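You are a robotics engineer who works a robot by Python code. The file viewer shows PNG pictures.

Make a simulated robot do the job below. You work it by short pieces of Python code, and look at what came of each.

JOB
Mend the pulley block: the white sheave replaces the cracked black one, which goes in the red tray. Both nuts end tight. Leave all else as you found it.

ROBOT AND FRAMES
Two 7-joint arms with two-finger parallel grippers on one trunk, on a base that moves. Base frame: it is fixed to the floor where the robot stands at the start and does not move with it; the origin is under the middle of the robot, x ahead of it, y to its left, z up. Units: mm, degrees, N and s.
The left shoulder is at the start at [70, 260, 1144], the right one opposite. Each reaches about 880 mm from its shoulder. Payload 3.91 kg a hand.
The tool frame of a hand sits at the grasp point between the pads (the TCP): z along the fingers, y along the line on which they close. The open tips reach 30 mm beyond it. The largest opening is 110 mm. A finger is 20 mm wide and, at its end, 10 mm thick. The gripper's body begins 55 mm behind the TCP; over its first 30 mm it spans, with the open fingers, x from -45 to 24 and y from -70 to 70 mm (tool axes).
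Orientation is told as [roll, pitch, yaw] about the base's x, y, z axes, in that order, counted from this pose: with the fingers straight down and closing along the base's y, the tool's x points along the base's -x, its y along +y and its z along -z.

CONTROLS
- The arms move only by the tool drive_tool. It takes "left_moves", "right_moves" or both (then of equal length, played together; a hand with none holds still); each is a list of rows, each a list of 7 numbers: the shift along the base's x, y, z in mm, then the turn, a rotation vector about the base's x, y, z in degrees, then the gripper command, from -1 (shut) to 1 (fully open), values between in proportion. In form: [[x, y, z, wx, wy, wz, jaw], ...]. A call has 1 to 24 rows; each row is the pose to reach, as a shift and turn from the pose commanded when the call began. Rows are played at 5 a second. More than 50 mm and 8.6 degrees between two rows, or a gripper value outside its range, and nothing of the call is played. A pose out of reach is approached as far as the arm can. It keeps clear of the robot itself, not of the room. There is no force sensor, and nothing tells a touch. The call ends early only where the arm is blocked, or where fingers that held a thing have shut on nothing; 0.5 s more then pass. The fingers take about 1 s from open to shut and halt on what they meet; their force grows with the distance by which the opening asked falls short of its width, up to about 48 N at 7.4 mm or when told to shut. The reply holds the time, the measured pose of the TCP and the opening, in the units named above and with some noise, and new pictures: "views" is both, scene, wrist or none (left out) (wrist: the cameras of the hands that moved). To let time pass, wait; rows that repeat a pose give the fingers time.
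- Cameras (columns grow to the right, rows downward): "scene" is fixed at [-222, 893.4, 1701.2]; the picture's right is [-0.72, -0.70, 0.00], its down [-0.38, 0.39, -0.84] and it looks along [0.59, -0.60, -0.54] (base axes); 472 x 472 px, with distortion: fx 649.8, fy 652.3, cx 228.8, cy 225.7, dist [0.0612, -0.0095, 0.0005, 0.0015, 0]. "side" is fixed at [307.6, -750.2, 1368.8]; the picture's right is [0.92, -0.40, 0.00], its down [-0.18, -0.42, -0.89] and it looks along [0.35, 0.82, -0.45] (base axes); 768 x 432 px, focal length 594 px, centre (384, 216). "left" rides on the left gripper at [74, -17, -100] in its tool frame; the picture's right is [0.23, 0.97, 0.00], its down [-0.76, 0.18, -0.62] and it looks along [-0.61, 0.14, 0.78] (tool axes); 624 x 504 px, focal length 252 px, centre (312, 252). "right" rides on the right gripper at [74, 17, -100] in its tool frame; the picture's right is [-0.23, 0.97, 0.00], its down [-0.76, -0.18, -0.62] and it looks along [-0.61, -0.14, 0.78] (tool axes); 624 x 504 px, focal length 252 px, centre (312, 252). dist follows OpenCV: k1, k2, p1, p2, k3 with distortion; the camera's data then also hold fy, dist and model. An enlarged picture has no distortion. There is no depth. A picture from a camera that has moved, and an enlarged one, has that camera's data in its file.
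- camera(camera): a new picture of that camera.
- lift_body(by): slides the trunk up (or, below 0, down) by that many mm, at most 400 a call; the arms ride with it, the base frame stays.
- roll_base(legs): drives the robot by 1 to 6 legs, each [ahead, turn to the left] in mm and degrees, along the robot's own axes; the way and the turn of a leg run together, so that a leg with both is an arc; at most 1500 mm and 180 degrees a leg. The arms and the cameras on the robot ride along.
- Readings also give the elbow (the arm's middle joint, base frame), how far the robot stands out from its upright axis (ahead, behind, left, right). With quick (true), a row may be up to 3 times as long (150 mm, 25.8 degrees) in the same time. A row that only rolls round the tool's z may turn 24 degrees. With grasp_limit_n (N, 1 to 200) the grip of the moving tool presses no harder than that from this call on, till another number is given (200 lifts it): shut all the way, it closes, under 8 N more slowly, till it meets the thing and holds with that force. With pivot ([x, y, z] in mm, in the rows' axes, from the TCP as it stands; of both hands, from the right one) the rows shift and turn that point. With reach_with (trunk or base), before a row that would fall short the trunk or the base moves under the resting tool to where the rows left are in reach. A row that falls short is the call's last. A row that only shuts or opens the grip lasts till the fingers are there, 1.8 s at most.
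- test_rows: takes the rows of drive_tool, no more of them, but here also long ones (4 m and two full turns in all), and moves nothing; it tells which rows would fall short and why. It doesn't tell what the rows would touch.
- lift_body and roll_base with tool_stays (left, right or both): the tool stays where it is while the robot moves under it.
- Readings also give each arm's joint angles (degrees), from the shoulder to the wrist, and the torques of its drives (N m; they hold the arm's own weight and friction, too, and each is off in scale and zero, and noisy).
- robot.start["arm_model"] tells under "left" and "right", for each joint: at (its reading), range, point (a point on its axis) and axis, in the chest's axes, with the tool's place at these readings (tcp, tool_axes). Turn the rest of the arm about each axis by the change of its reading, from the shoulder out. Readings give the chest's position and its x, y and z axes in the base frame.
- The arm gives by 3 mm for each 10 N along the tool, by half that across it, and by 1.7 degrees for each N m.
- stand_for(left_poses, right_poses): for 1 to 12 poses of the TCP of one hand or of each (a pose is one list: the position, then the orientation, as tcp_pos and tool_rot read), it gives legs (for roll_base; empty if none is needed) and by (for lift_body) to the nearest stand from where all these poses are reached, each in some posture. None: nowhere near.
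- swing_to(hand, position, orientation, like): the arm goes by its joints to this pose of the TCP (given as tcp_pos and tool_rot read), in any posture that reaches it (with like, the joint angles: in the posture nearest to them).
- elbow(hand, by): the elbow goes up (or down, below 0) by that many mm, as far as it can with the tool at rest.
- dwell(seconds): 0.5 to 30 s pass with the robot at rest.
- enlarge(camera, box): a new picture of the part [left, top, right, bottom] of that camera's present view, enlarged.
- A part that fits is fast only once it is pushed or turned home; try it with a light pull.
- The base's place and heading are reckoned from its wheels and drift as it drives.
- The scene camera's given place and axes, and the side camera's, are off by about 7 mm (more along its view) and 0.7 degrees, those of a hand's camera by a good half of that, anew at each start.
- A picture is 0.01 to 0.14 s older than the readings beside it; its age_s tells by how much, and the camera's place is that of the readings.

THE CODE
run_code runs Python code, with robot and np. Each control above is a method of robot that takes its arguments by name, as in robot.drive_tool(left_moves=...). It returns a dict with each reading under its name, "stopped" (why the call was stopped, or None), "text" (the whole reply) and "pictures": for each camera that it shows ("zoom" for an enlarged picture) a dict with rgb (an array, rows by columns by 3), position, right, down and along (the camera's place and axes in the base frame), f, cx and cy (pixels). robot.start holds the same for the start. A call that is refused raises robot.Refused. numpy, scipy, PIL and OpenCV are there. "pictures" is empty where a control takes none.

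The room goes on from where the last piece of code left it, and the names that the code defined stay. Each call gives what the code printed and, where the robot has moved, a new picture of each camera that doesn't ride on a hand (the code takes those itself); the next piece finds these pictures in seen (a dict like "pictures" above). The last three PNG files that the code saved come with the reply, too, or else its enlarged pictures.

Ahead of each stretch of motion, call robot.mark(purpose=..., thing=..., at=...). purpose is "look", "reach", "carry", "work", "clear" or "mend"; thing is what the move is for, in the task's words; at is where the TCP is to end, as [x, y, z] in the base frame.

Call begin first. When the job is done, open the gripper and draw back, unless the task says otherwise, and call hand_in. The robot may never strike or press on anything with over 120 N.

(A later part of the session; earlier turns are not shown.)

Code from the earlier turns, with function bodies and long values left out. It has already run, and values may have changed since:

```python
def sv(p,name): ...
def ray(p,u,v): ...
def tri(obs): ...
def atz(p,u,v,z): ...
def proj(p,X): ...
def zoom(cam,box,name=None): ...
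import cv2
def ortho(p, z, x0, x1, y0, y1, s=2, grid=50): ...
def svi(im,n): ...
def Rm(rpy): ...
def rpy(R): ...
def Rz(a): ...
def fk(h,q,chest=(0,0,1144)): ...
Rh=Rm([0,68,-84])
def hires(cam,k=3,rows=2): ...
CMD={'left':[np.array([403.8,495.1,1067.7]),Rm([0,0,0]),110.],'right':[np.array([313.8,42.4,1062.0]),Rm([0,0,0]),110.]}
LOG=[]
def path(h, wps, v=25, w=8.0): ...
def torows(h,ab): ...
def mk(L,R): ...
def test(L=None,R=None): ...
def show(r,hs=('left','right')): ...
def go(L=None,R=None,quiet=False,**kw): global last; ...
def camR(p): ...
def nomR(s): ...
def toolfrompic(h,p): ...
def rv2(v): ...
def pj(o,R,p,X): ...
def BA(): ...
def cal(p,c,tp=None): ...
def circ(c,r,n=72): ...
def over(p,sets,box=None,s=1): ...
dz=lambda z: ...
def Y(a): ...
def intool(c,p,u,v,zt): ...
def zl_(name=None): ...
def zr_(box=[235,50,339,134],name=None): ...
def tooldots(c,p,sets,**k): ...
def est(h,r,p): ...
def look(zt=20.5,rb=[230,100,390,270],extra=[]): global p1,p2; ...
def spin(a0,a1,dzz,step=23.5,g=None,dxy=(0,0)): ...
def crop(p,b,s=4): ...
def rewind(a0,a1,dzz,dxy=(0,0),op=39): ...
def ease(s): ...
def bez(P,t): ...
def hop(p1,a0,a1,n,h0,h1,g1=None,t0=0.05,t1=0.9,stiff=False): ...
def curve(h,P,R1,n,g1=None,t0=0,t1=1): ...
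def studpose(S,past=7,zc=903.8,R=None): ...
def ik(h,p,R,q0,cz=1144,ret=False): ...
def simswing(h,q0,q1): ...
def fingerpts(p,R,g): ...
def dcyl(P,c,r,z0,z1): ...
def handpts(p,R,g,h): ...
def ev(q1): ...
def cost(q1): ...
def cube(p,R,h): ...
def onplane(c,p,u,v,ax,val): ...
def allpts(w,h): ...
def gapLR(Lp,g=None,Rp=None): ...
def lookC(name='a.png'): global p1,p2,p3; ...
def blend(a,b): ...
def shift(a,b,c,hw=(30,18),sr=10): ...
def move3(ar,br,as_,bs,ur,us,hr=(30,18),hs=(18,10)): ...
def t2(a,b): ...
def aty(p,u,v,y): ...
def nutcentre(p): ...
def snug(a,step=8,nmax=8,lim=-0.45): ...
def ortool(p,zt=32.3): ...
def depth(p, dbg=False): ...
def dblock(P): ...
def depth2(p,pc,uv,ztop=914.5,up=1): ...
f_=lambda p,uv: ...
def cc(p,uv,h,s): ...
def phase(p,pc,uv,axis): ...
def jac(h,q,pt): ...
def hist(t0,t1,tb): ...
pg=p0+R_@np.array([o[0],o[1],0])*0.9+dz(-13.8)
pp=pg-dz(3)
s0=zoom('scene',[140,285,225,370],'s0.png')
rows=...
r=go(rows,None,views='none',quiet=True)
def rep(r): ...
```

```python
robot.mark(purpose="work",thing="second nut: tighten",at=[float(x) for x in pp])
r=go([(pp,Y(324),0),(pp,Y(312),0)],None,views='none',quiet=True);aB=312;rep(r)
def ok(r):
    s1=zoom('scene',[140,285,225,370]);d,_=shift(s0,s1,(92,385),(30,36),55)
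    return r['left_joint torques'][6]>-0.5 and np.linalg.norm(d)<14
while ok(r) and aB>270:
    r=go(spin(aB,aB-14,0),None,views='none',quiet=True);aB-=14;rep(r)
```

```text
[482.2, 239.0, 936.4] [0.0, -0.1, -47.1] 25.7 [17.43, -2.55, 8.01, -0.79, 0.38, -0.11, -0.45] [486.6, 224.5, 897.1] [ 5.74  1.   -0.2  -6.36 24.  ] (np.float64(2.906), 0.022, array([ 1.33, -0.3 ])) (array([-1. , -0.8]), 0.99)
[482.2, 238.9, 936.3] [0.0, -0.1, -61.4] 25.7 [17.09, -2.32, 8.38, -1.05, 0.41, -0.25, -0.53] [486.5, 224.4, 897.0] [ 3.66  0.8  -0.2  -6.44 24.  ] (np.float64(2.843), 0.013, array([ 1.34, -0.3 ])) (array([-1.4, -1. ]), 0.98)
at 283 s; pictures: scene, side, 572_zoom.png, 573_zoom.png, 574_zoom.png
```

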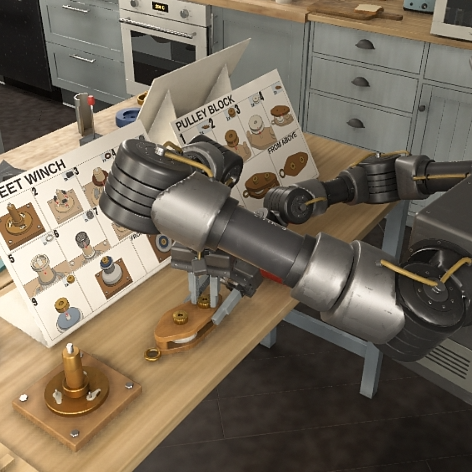

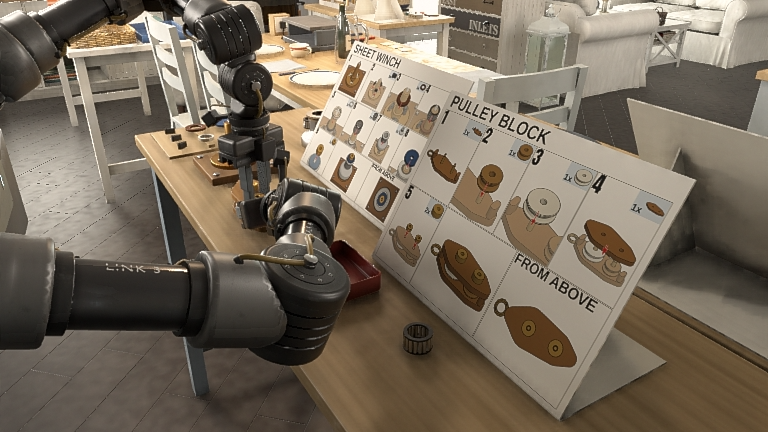

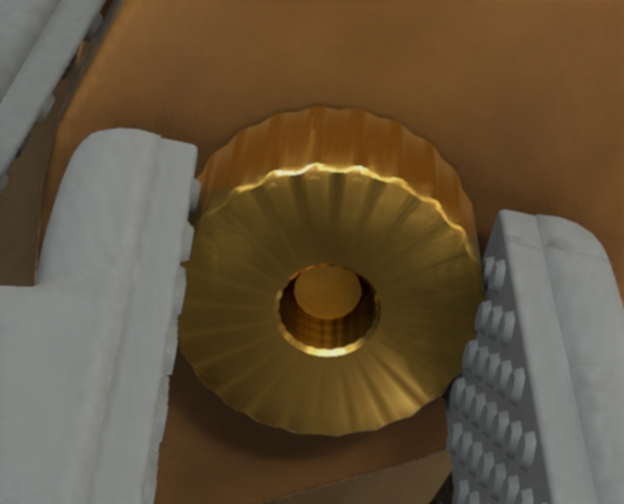

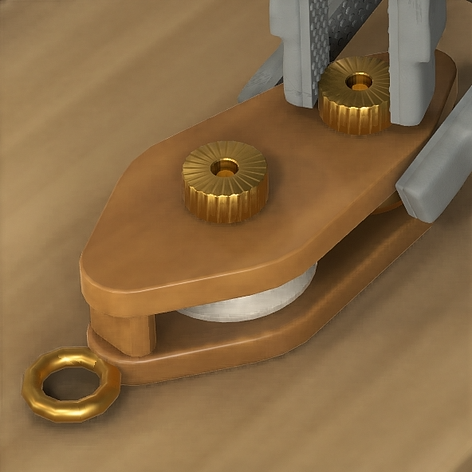

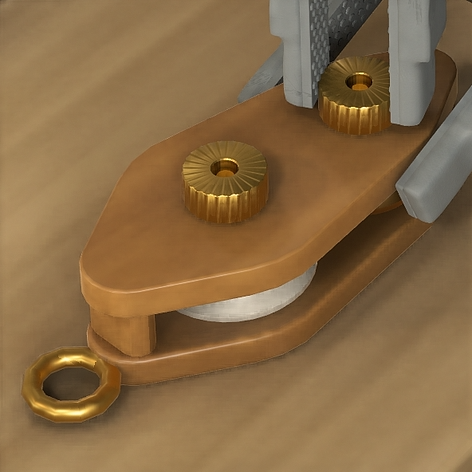

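```python
G=dict(globals())
for k,v in G.items():
    if isinstance(v,dict) and 'rgb' in v and 'position' in v and v['rgb'].shape[:2]==(504,624):
        print(k,np.round(v['position'],1),round(v['f']),round(v['cx']),round(v['cy']))
for c,m in LOG[:40]:
    print(m['t'], m['left_tcp_pos'], round(m['left_tool_rot'][2]%360,1), m['left_grip_width'], m['left_joint torques'][6], m['right_tcp_pos'],m['right_grip_width'])
```

```text
L0 [ 330.5  478.2 1167.4] 252 312 252
R0 [ 239.6   58.7 1161.5] 252 312 252
zl [ 330.5  478.2 1167.4] 655 811 400
zr [ 511.2  159.8 1009.8] 1513 384 504
p [ 488.1  314.2 1034.7] 1513 342 504
p1 [ 504.8  309.9 1034.8] 1513 342 504
p2 [ 510.   159.8 1001.4] 847 310 511
p0 [ 488.1  314.2 1034.7] 1513 342 504
N80 [ 482.6  226.6 1034.1] 1513 342 504
N210 [ 534.2  354.8 1035. ] 1513 342 504
N360 [ 404.8  284.3 1037.2] 1513 342 504
Na [ 407.6  287.7 1039.5] 1513 342 504
Nb [ 432.   243.5 1037.6] 1513 342 504
c2 [398.4 219.4 998.3] 714 120 345
NB_tight [ 431.9  189.3 1035.4] 1513 342 504
G0 [ 453.5  373.7 1023.2] 825 318 334
G1 [ 453.7  372.9 1052.2] 825 318 334
G1r [ 367.5  142.8 1011.8] 747 140 421
G2 [563.6 345.8 992.4] 825 318 334
K0 [ 452.5  372.8 1003.7] 825 318 334
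K1 [ 452.1  373.6 1048.3] 825 318 334
K1r [ 367.2  142.8 1011.9] 747 140 421
Wp [ 548.7  451.3 1015.8] 825 318 399
W0 [551.2 450.3 990.5] 825 318 334
W1 [ 452.8  372.9 1050.7] 825 318 334
W1r [ 367.5  143.  1011.8] 747 140 421
G3 [563.8 348.4 992.6] 825 318 334
G4 [ 452.7  373.7 1053.8] 825 318 334
G4r [ 367.5  142.9 1011.8] 747 140 421
cRr [ 367.5  143.7 1010.9] 747 140 421
G5 [ 453.1  372.4 1029.4] 825 318 334
G5r [ 367.3  141.3 1013.8] 747 140 421
za [ 453.8  374.  1026.6] 1513 324 420
zb [ 453.8  374.  1026.6] 1513 432 -18
G6 [ 453.8  374.  1026.6] 825 318 334
G6r [ 368.1  142.7 1012.8] 747 140 421
T0 [ 457.3  309.5 1036.1] 1513 342 504
T1 [ 547.2  195.3 1034.9] 1513 342 504
T2 [ 493.9  164.8 1034.5] 1513 342 504
b0 [398.3 218.2 999.6] 1513 -528 342
b1 [399.  217.8 998.9] 1513 -528 342
T3 [ 479.1  166.4 1035.3] 1513 342 504
T4 [ 480.3  164.7 1034. ] 1513 342 504
TA [ 436.3  241.3 1034. ] 1513 342 504
TA2 [ 425.7  251.6 1034. ] 1513 342 504
TA3 [ 485.   227.1 1034.8] 1513 342 504
TB3 [ 488.1  314.2 1034.7] 1513 342 504
4.3 [454.6, 329.9, 1018.8] 209.9 80.0 -0.06 [494.3, 159.4, 947.1] 79.8
9.2 [476.2, 303.3, 953.1] 40.3 45.8 -0.07 [487.2, 216.8, 884.6] 71.1
11.7 [480.5, 307.9, 937.4] 40.9 41.7 -0.56 [487.3, 207.6, 888.1] 21.0
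13.4 [479.7, 303.3, 936.2] 40.1 42.8 -0.23 [488.2, 218.7, 883.6] 71.6
15.5 [487.8, 325.2, 934.2] 40.1 43.0 -0.09 [486.1, 225.7, 926.5] 45.7
17.0 [487.4, 324.8, 933.8] 40.1 26.2 -0.13 [485.9, 225.8, 926.6] 45.7
18.6 [476.9, 301.9, 934.3] 49.6 26.2 -0.15 [486.5, 224.8, 925.7] 45.7
20.7 [477.7, 300.6, 934.7] 54.5 26.1 -0.16 [486.5, 225.0, 925.5] 27.1
22.5 [480.2, 302.2, 934.1] 79.9 26.0 -0.11 [487.4, 225.8, 925.5] 27.1
24.3 [478.8, 302.4, 936.2] 210.1 26.0 -0.12 [488.3, 223.6, 925.1] 27.1
26.3 [477.1, 303.0, 937.4] 0.2 26.0 -0.13 [488.6, 223.8, 925.4] 27.1
30.6 [477.9, 301.9, 936.5] 36.0 26.6 -0.02 [488.1, 223.7, 924.7] 27.1
33.9 [478.7, 302.2, 939.0] 359.9 26.6 -0.11 [488.1, 224.0, 925.3] 27.1
38.4 [475.9, 302.3, 937.0] 35.9 26.8 -0.08 [488.0, 223.7, 924.6] 27.1
41.7 [477.4, 302.2, 939.8] 359.8 26.8 -0.06 [488.3, 224.0, 925.6] 27.1
46.2 [478.1, 303.2, 939.2] 35.8 26.9 -0.05 [488.0, 223.5, 924.7] 27.1
49.5 [478.1, 303.0, 940.8] 359.9 26.9 -0.1 [488.1, 223.8, 925.2] 27.1
54.3 [478.1, 302.5, 938.8] 35.9 26.3 -0.11 [488.2, 223.6, 924.7] 27.1
57.5 [479.3, 302.8, 941.4] 0.3 26.3 -0.18 [488.1, 223.8, 924.8] 27.1
61.6 [407.3, 387.5, 894.7] 270.2 26.3 -0.18 [446.9, 279.6, 927.0] 21.9
64.3 [404.8, 395.4, 1079.8] 215.0 43.8 -0.08 [459.1, 287.8, 917.8] 18.8
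65.5 [404.8, 395.6, 1079.6] 215.1 43.8 -0.15 [459.2, 289.2, 916.7] 6.6
74.3 [483.6, 241.8, 955.2] 30.0 37.7 -0.09 [459.3, 288.9, 916.7] 6.6
76.4 [486.0, 240.2, 935.3] 30.0 26.5 -0.13 [459.2, 289.1, 916.7] 6.6
77.7 [485.8, 240.3, 935.5] 75.0 26.5 -0.08 [459.2, 289.1, 916.7] 6.6
80.5 [486.8, 240.8, 935.4] 342.1 26.5 -0.12 [459.5, 289.3, 916.7] 6.6
84.9 [486.5, 241.0, 935.1] 29.8 26.2 -0.13 [459.3, 289.3, 916.7] 6.6
88.2 [485.4, 241.2, 937.2] 342.1 26.2 -0.13 [459.4, 289.1, 916.7] 6.6
92.3 [485.4, 241.0, 937.6] 29.9 26.8 -0.05 [459.4, 289.1, 916.7] 6.6
95.6 [485.7, 242.2, 938.1] 341.9 26.8 -0.07 [459.2, 289.1, 916.7] 6.6
99.7 [485.3, 242.3, 938.4] 29.9 26.2 -0.06 [459.0, 289.3, 916.7] 6.6
103.0 [484.6, 240.9, 940.2] 342.0 26.2 -0.07 [459.1, 289.1, 916.7] 6.6
107.2 [486.9, 241.2, 939.6] 26.8 26.9 -0.19 [459.1, 289.2, 916.7] 6.6
110.5 [487.0, 242.3, 942.2] 348.2 26.9 -0.12 [459.5, 289.3, 916.7] 6.6
113.5 [528.2, 148.0, 892.2] 275.9 26.9 -0.14 [410.4, 226.6, 928.5] 17.7
116.3 [480.1, 303.0, 943.8] 276.5 87.6 -0.16 [409.1, 226.4, 928.1] 17.7
118.6 [479.4, 303.5, 923.9] 277.5 72.8 -0.14 [408.8, 226.4, 928.3] 17.7
120.5 [479.9, 303.2, 952.1] 277.5 72.9 -0.18 [409.0, 226.4, 928.2] 17.7
122.9 [590.1, 276.7, 891.8] 277.6 72.9 -0.2 [408.9, 226.3, 928.3] 17.7
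125.8 [477.5, 301.5, 929.0] 277.6 71.9 -0.11 [408.9, 226.5, 928.0] 17.7
at 283 s; pictures: none, as the robot has not moved
```

```python
for k in ('NB_tight','N80','N210','T3','T4','TA','TA2','TA3','TB3'): print(k,depth(globals()[k]))
q=robot.camera(camera='left')['pictures']['left']
uv=proj(q,np.array([482.4,300.7,914.3]));print(uv)
qa=zoom('left',[uv[0]-62,max(0,uv[1]-50),uv[0]+62,max(0,uv[1]-50)+100],'qa.png')
```

```text
NB_tight (np.float64(3.379), 0.015, array([ 0.26, -0.07]))
N80 (np.float64(3.66), -0.015, array([-1.25,  0.04]))
N210 (np.float64(4.17), 0.002, array([-1.24,  0.03]))
T3 (np.float64(3.382), -0.014, array([0.56, 0.04]))
T4 (np.float64(3.413), -0.003, array([0.22, 1.79]))
TA (np.float64(3.237), -0.01, array([0.3 , 0.11]))
TA2 (np.float64(3.215), -0.013, array([0.3 , 0.11]))
TA3 (np.float64(2.998), -0.002, array([ 1.05, -0.08]))
TB3 (np.float64(3.088), -0.011, array([ 0.22, -0.05]))
[404.44293762 130.3562504 ]
at 283 s; pictures: qa.png
```

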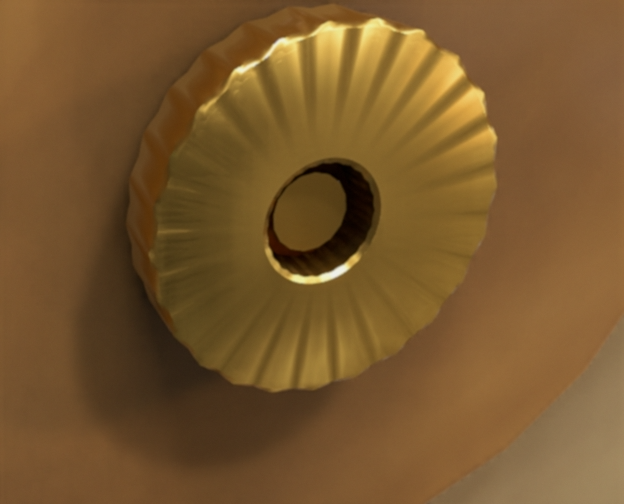

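```python
pc=cal(qa,'left',(np.zeros(3),np.eye(3)))
d=pc['along']+pc['right']*(322-pc['cx'])/pc['f']+pc['down']*(221-pc['cy'])/pc['f']
X=pc['position']+d*(22.2-pc['position'][2])/d[2];print(X,np.linalg.norm(X[:2]))
off=Y(298.6)@X;print(off, pp+off)
pA=np.array([pp[0]+off[0],pp[1]+off[1],935.0]);print(pA)
rows=[(pg+dz(1),Y(298),35),(pg+dz(14),Y(297),38)]
for s,z in ((.2,955),(.55,957),(.88,955),(1,948),(1,939),(1,935)):
    rows.append((np.r_[pg[:2]+(pA-pg)[:2]*s,z],Y(297-6*s),38))
rows.append((pA,Y(291),0))
print(gapLR(rows));print(test(rows,None))
```

```text
[54.79479194 29.33160148 22.2       ] 62.15152507428765
[ -0.47717402  62.14969327 -22.2       ] [482.70257611 300.92894003 910.        ]
[482.70257611 300.92894003 935.        ]
[2, 8, 18, 30, 36, 36, 31, 29, 41]
every row is in reach
at 283 s; pictures: scene, side
```

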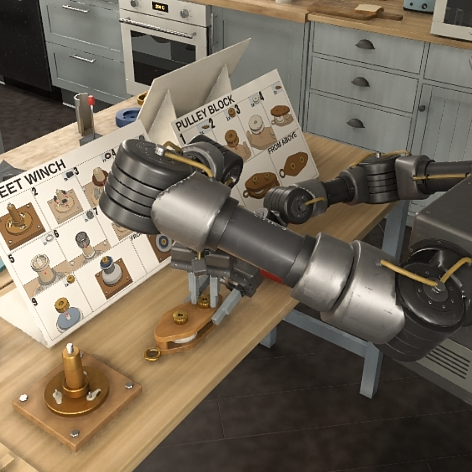

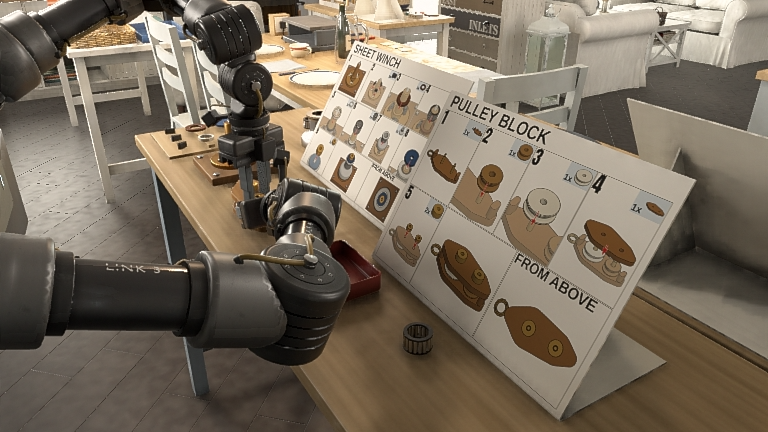

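```python
rows=[(pg+dz(1),Y(298.5),0),(pg+dz(1),Y(298.5),34)]+rows[1:]
robot.mark(purpose="reach",thing="first nut: final nip",at=[float(x) for x in pA])
r=go(rows,None,views='none',quiet=True);aA=291;rep(r)
```

```text
[484.3, 300.5, 933.8] [-0.2, -0.2, -68.9] 25.8 [19.29, -2.37, 10.03, -1.95, -0.22, -0.05, -0.13] [486.9, 224.5, 897.0] [ 2.71  0.6  -0.2  -7.47 24.  ] (np.float64(2.992), 0.029, array([ 1.13, -0.16])) (array([-3.8, -2. ]), 0.98)
at 286 s; pictures: scene, side, 581_zoom.png, 582_zoom.png
```

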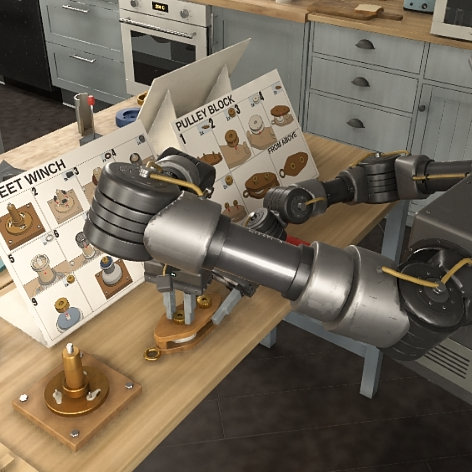

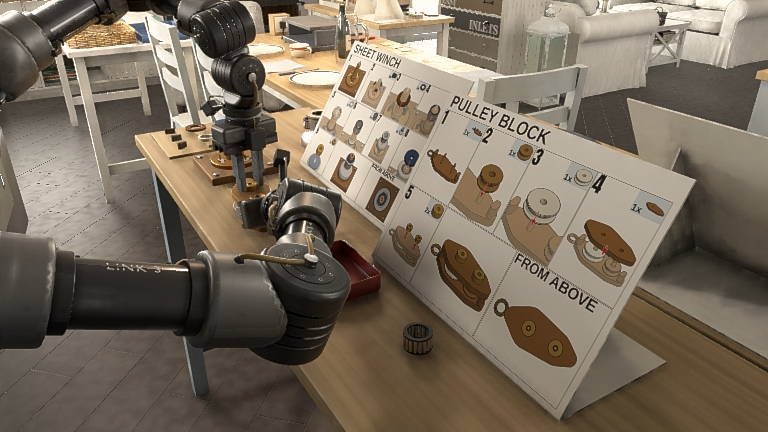

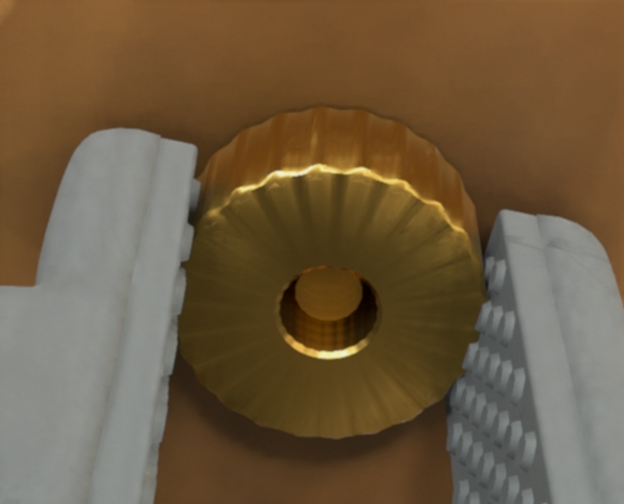

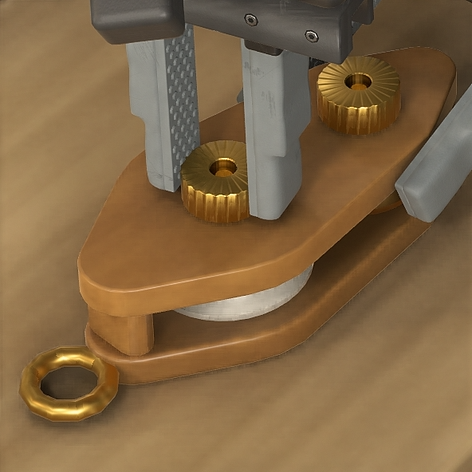

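```python
ppA=pA-dz(4)
robot.mark(purpose="work",thing="first nut: final nip",at=[float(x) for x in ppA])
r=go([(ppA,Y(288),0),(ppA,Y(281),0)],None,views='none',quiet=True);aA=281;rep(r)
```

```text
[484.2, 300.4, 933.7] [-0.2, -0.2, -78.5] 25.7 [16.43, -2.85, 7.78, -0.88, 0.35, -0.18, -0.4] [486.7, 224.4, 897.0] [ 2.69  0.6  -0.2  -6.88 24.  ] (np.float64(2.97), 0.014, array([ 1.11, -0.16])) (array([-4. , -2.4]), 0.98)
at 287 s; pictures: scene, side, 585_zoom.png, 586_zoom.png
```

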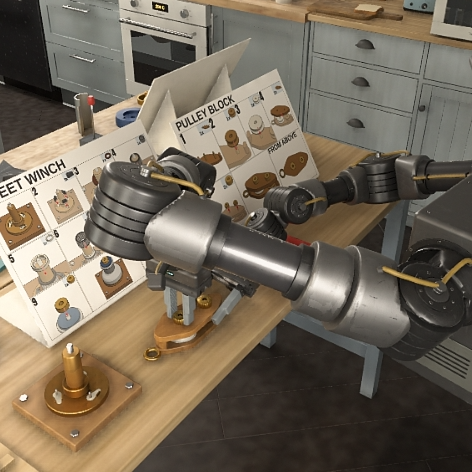

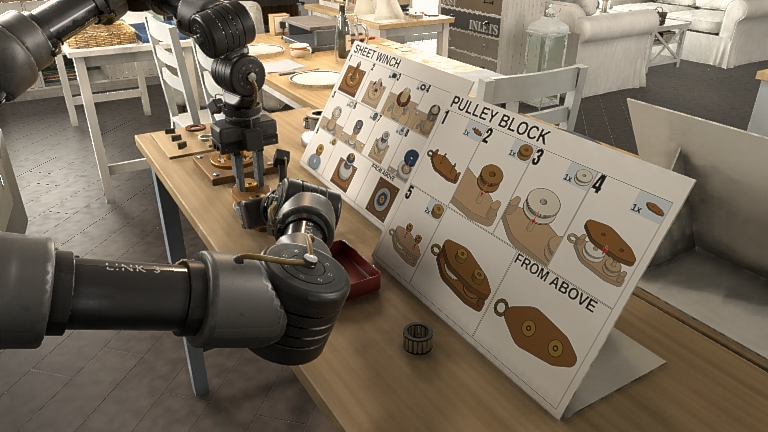

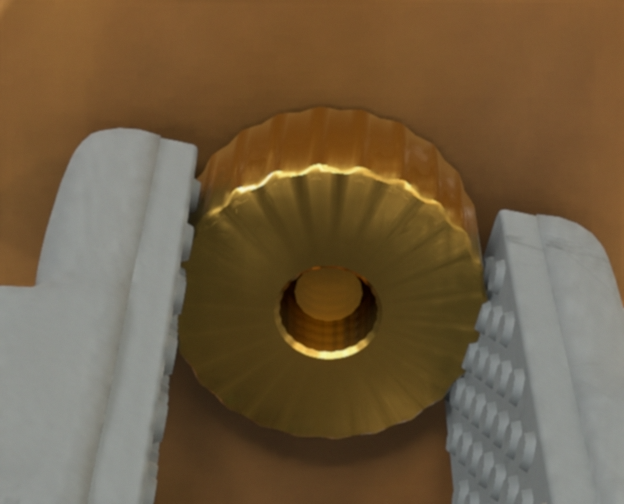

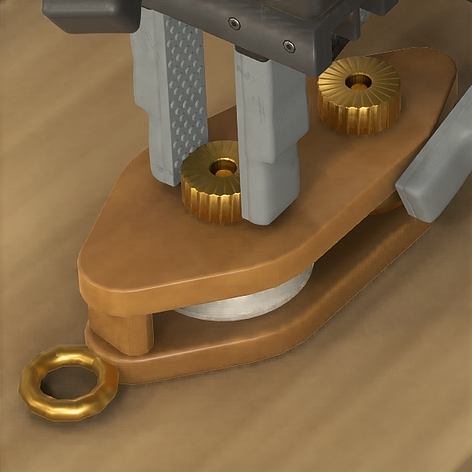

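```python
r=go(spin(aA,267,0),None,views='none',quiet=True);aA=267;rep(r)
pR=CMD['right'][0].copy();print(pR,Rh[:,2].round(2))
up=pA+dz(0.5)
Lr=[(up,Y(267.5),0),(up,Y(267.5),42)]
Rr=[(pR,Rh,60.5),(pR,Rh,76)]
Lend=np.array([440,345,1075.]);Rend=np.array([470,110,1020.])
n=9
for i in range(1,n+1):
    s=ease(i/n)
    Lr.append((bez([up,up+dz(80),Lend],s),Y(267.5),42+(80-42)*i/n))
    Rr.append((bez([pR,pR+np.array([3,-35,55]),Rend],s),Rh,76))
print(gapLR(Lr,None,Rr));print(test(Lr,Rr))
print([w[0].round(0).tolist() for w in Rr])
```

```text
[484.0, 300.3, 933.7] [-0.1, 0.0, -92.3] 25.7 [15.76, -3.46, 7.47, -0.81, 0.3, -0.38, -0.47] [486.5, 224.2, 897.0] [ 2.35  0.8  -0.2  -7.03 24.  ] (np.float64(2.934), 0.009, array([ 1.11, -0.16])) (array([-4. , -2.8]), 0.99)
[486.88990839 225.39300129 895.7       ] [-0.1   0.92 -0.37]
[38, 31, 37, 47, 61, 79, 101, 125, 150, 172, 189]
every row is in reach
[[487.0, 225.0, 896.0], [487.0, 225.0, 896.0], [487.0, 220.0, 904.0], [487.0, 212.0, 915.0], [487.0, 201.0, 930.0], [485.0, 187.0, 946.0], [483.0, 171.0, 963.0], [480.0, 154.0, 980.0], [476.0, 137.0, 996.0], [473.0, 121.0, 1010.0], [470.0, 110.0, 1020.0]]
at 287 s; pictures: scene, side, 589_zoom.png, 590_zoom.png
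```

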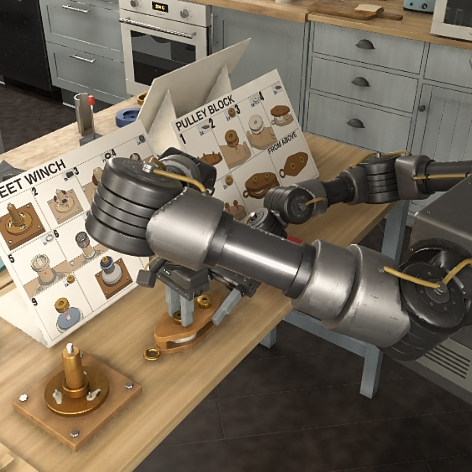

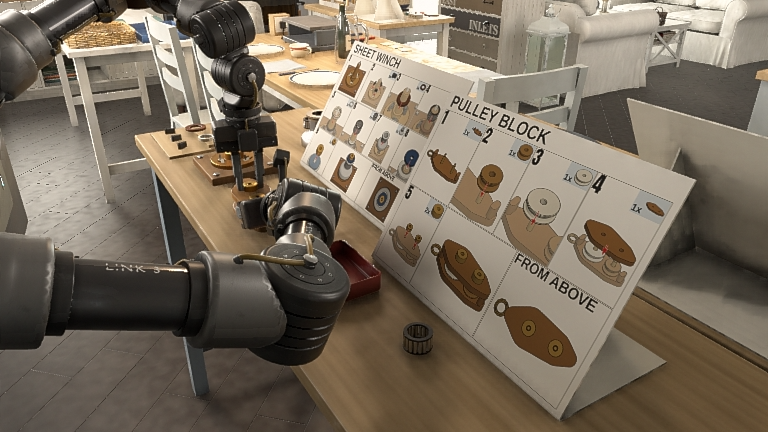

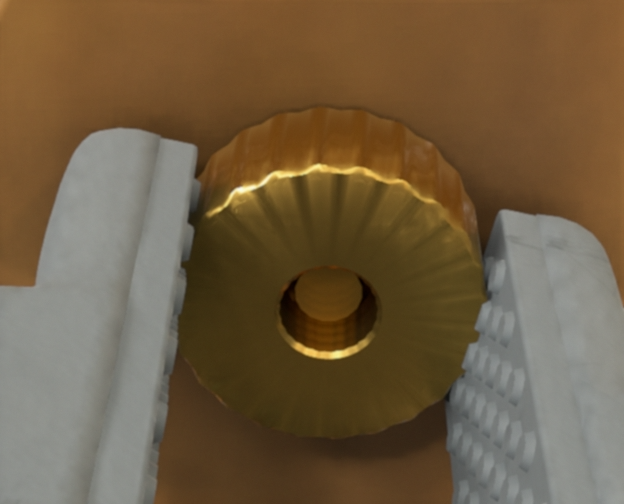

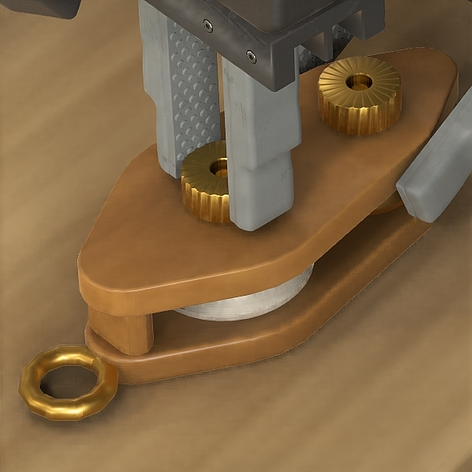

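```python
Lr[0]=(pA,Y(267.5),0);Lr[1]=(pA,Y(267.5),42)
robot.mark(purpose="clear",thing="pulley block",at=[float(x) for x in Lend])
r=go(Lr,Rr,views='none')
s2=zoom('scene',[135,275,235,375],'s2.png')
s3=zoom('side',[190,120,450,380],'s3.png')
qr=robot.camera(camera='right')['pictures']['right'];ql=robot.camera(camera='left')['pictures']['left']
svi(np.hstack([ql['rgb'],qr['rgb']]),'lr.png')
```

```text
t 290.5 stopped: None
  left cmd [ 440.  345. 1075.] [  0.    0.  -92.5] | meas [439.7, 346.7, 1074.5] [-0.1, -0.3, -92.4] w 80.1 
     q [143.4, 44.9, -128.2, 118.5, -75.7, 32.5, 62.9] tau [15.45, -5.4, 8.64, -4.33, -0.22, 0.15, -0.18]
  right cmd [ 470.  110. 1020.] [ -0.  68. -84.] | meas [468.8, 110.9, 1020.2] [0.4, 68.0, -84.0] w 75.7 
     q [77.5, 19.5, -74.9, 105.7, -37.0, 6.0, -101.8] tau [22.28, -1.46, 8.92, 1.15, 2.0, 0.3, -0.1]
at 290 s; pictures: scene, side, s2.png, s3.png, lr.png
```

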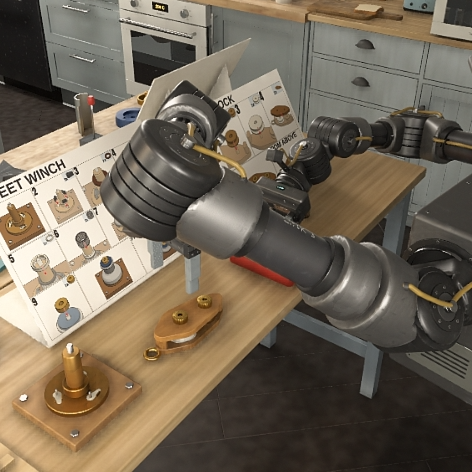

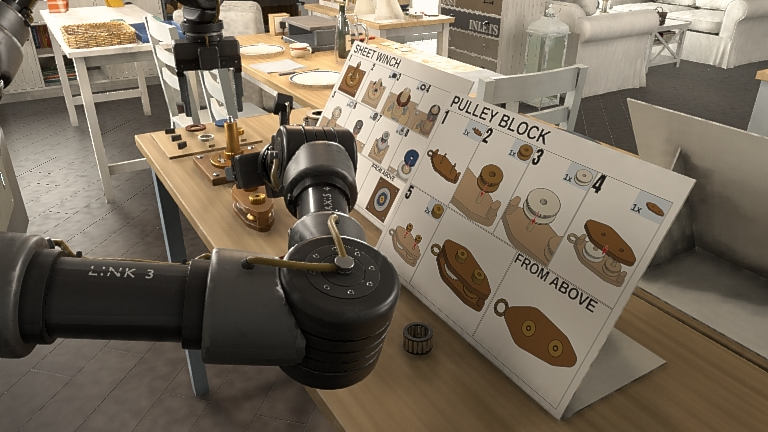

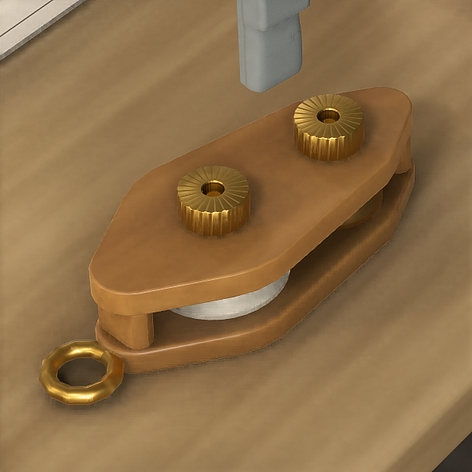

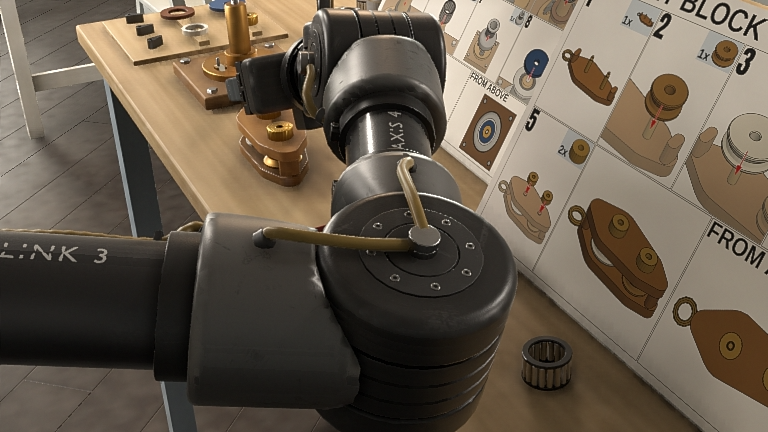

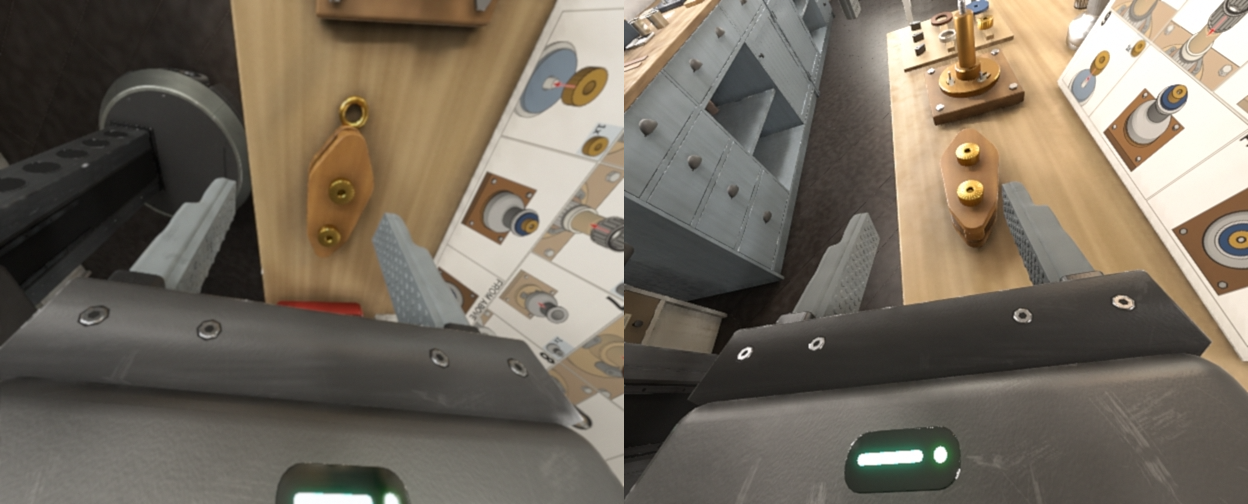

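```python
st=robot.start['pictures']
sc=robot.camera(camera='scene')['pictures']['scene'];sd=robot.camera(camera='side')['pictures']['side']
a=np.hstack([st['scene']['rgb'][180:472,0:340],sc['rgb'][180:472,0:340]])
svi(cv2.resize(a,None,fx=2.2,fy=2.2,interpolation=cv2.INTER_CUBIC),'cmp1.png')
svi(np.vstack([st['side']['rgb'],sd['rgb']]),'cmp2.png')
z1=zoom('right',[270,125,420,250]);z2=zoom('side',[195,175,323,247])
svi(np.hstack([z1['rgb'],cv2.resize(z2['rgb'],(896,504))]),'cmp3.png')
```

```text
at 290 s; pictures: cmp1.png, cmp2.png, cmp3.png
```

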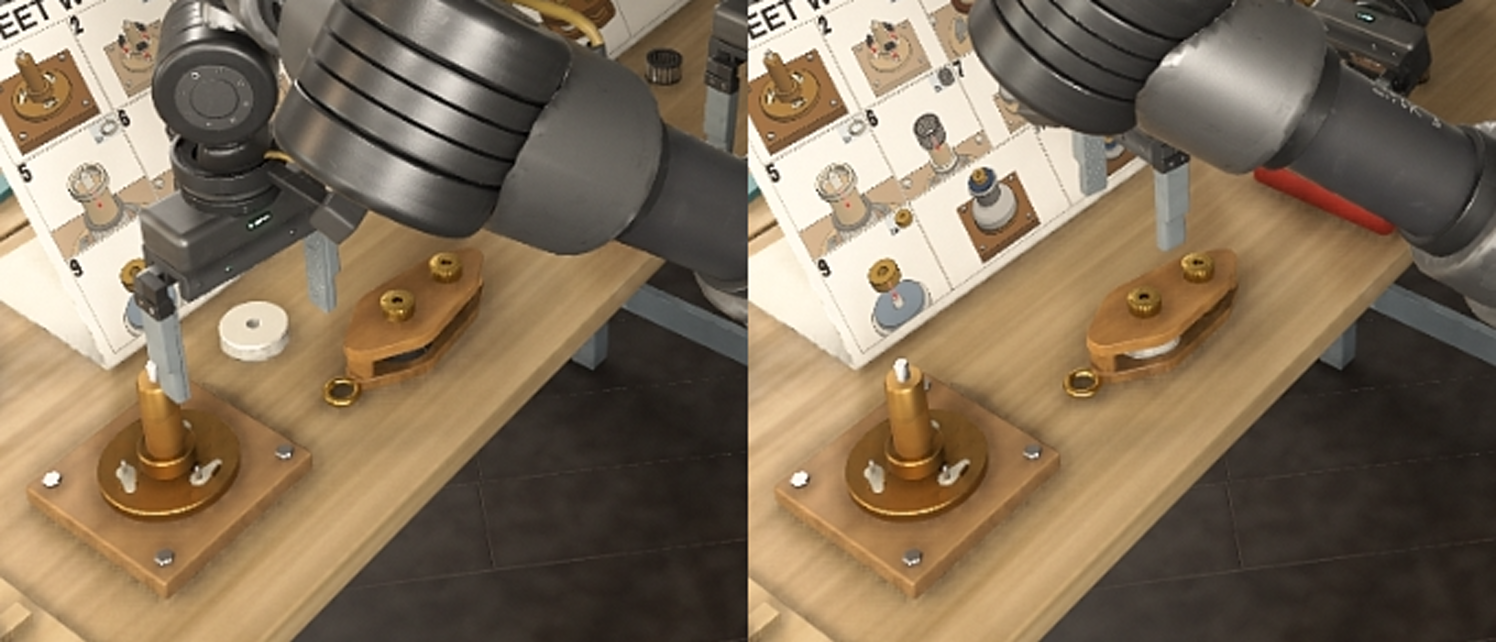

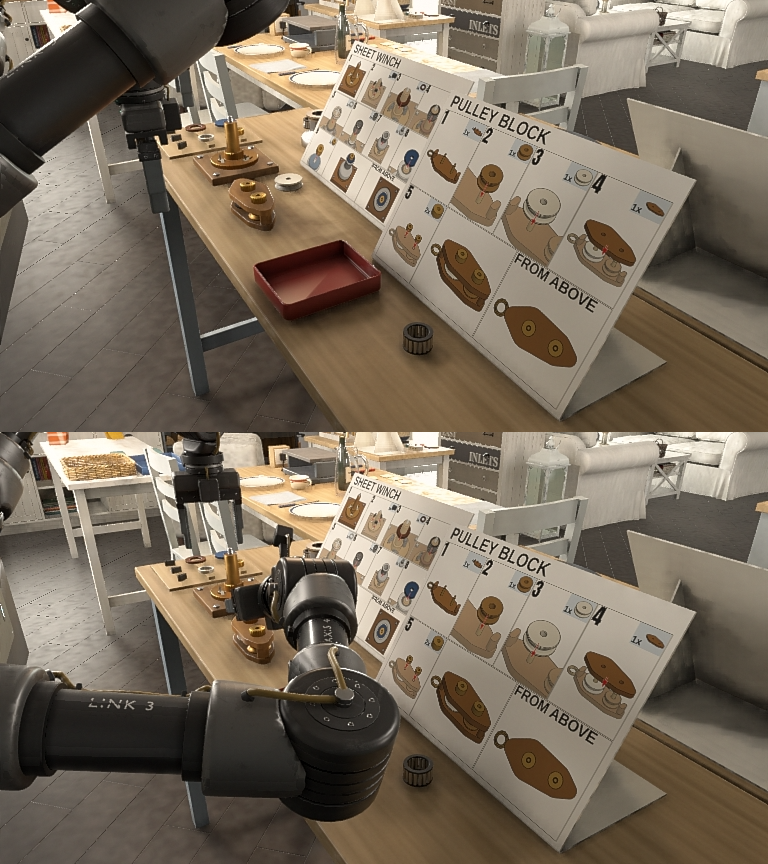

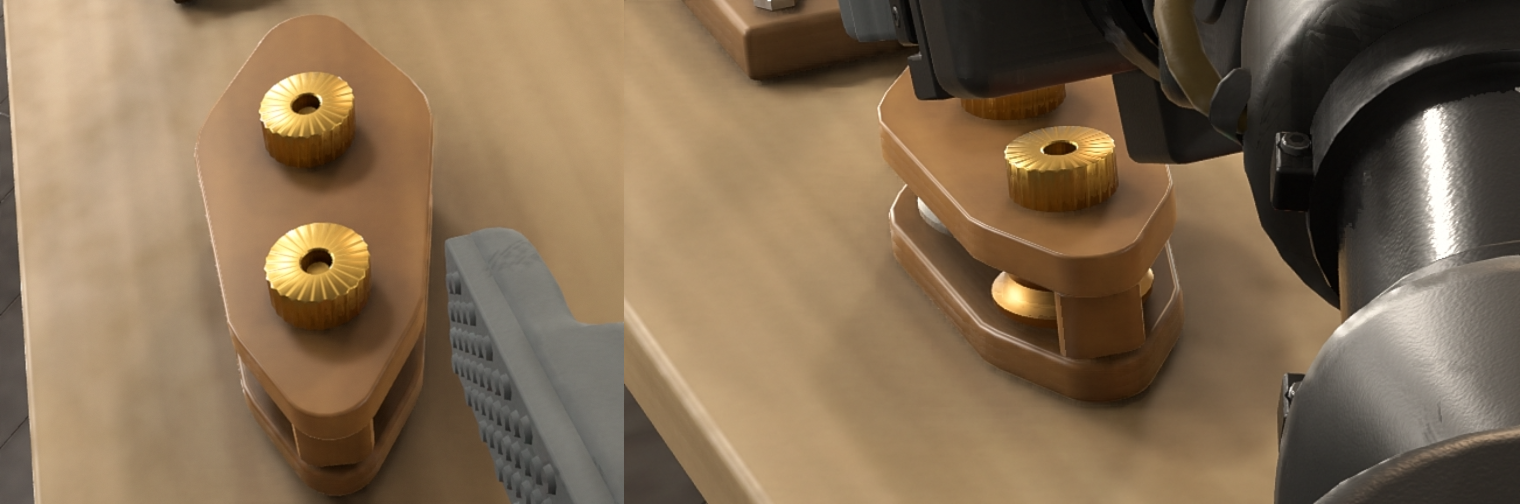

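Request:
hand_in()

```text
Handed in.
```

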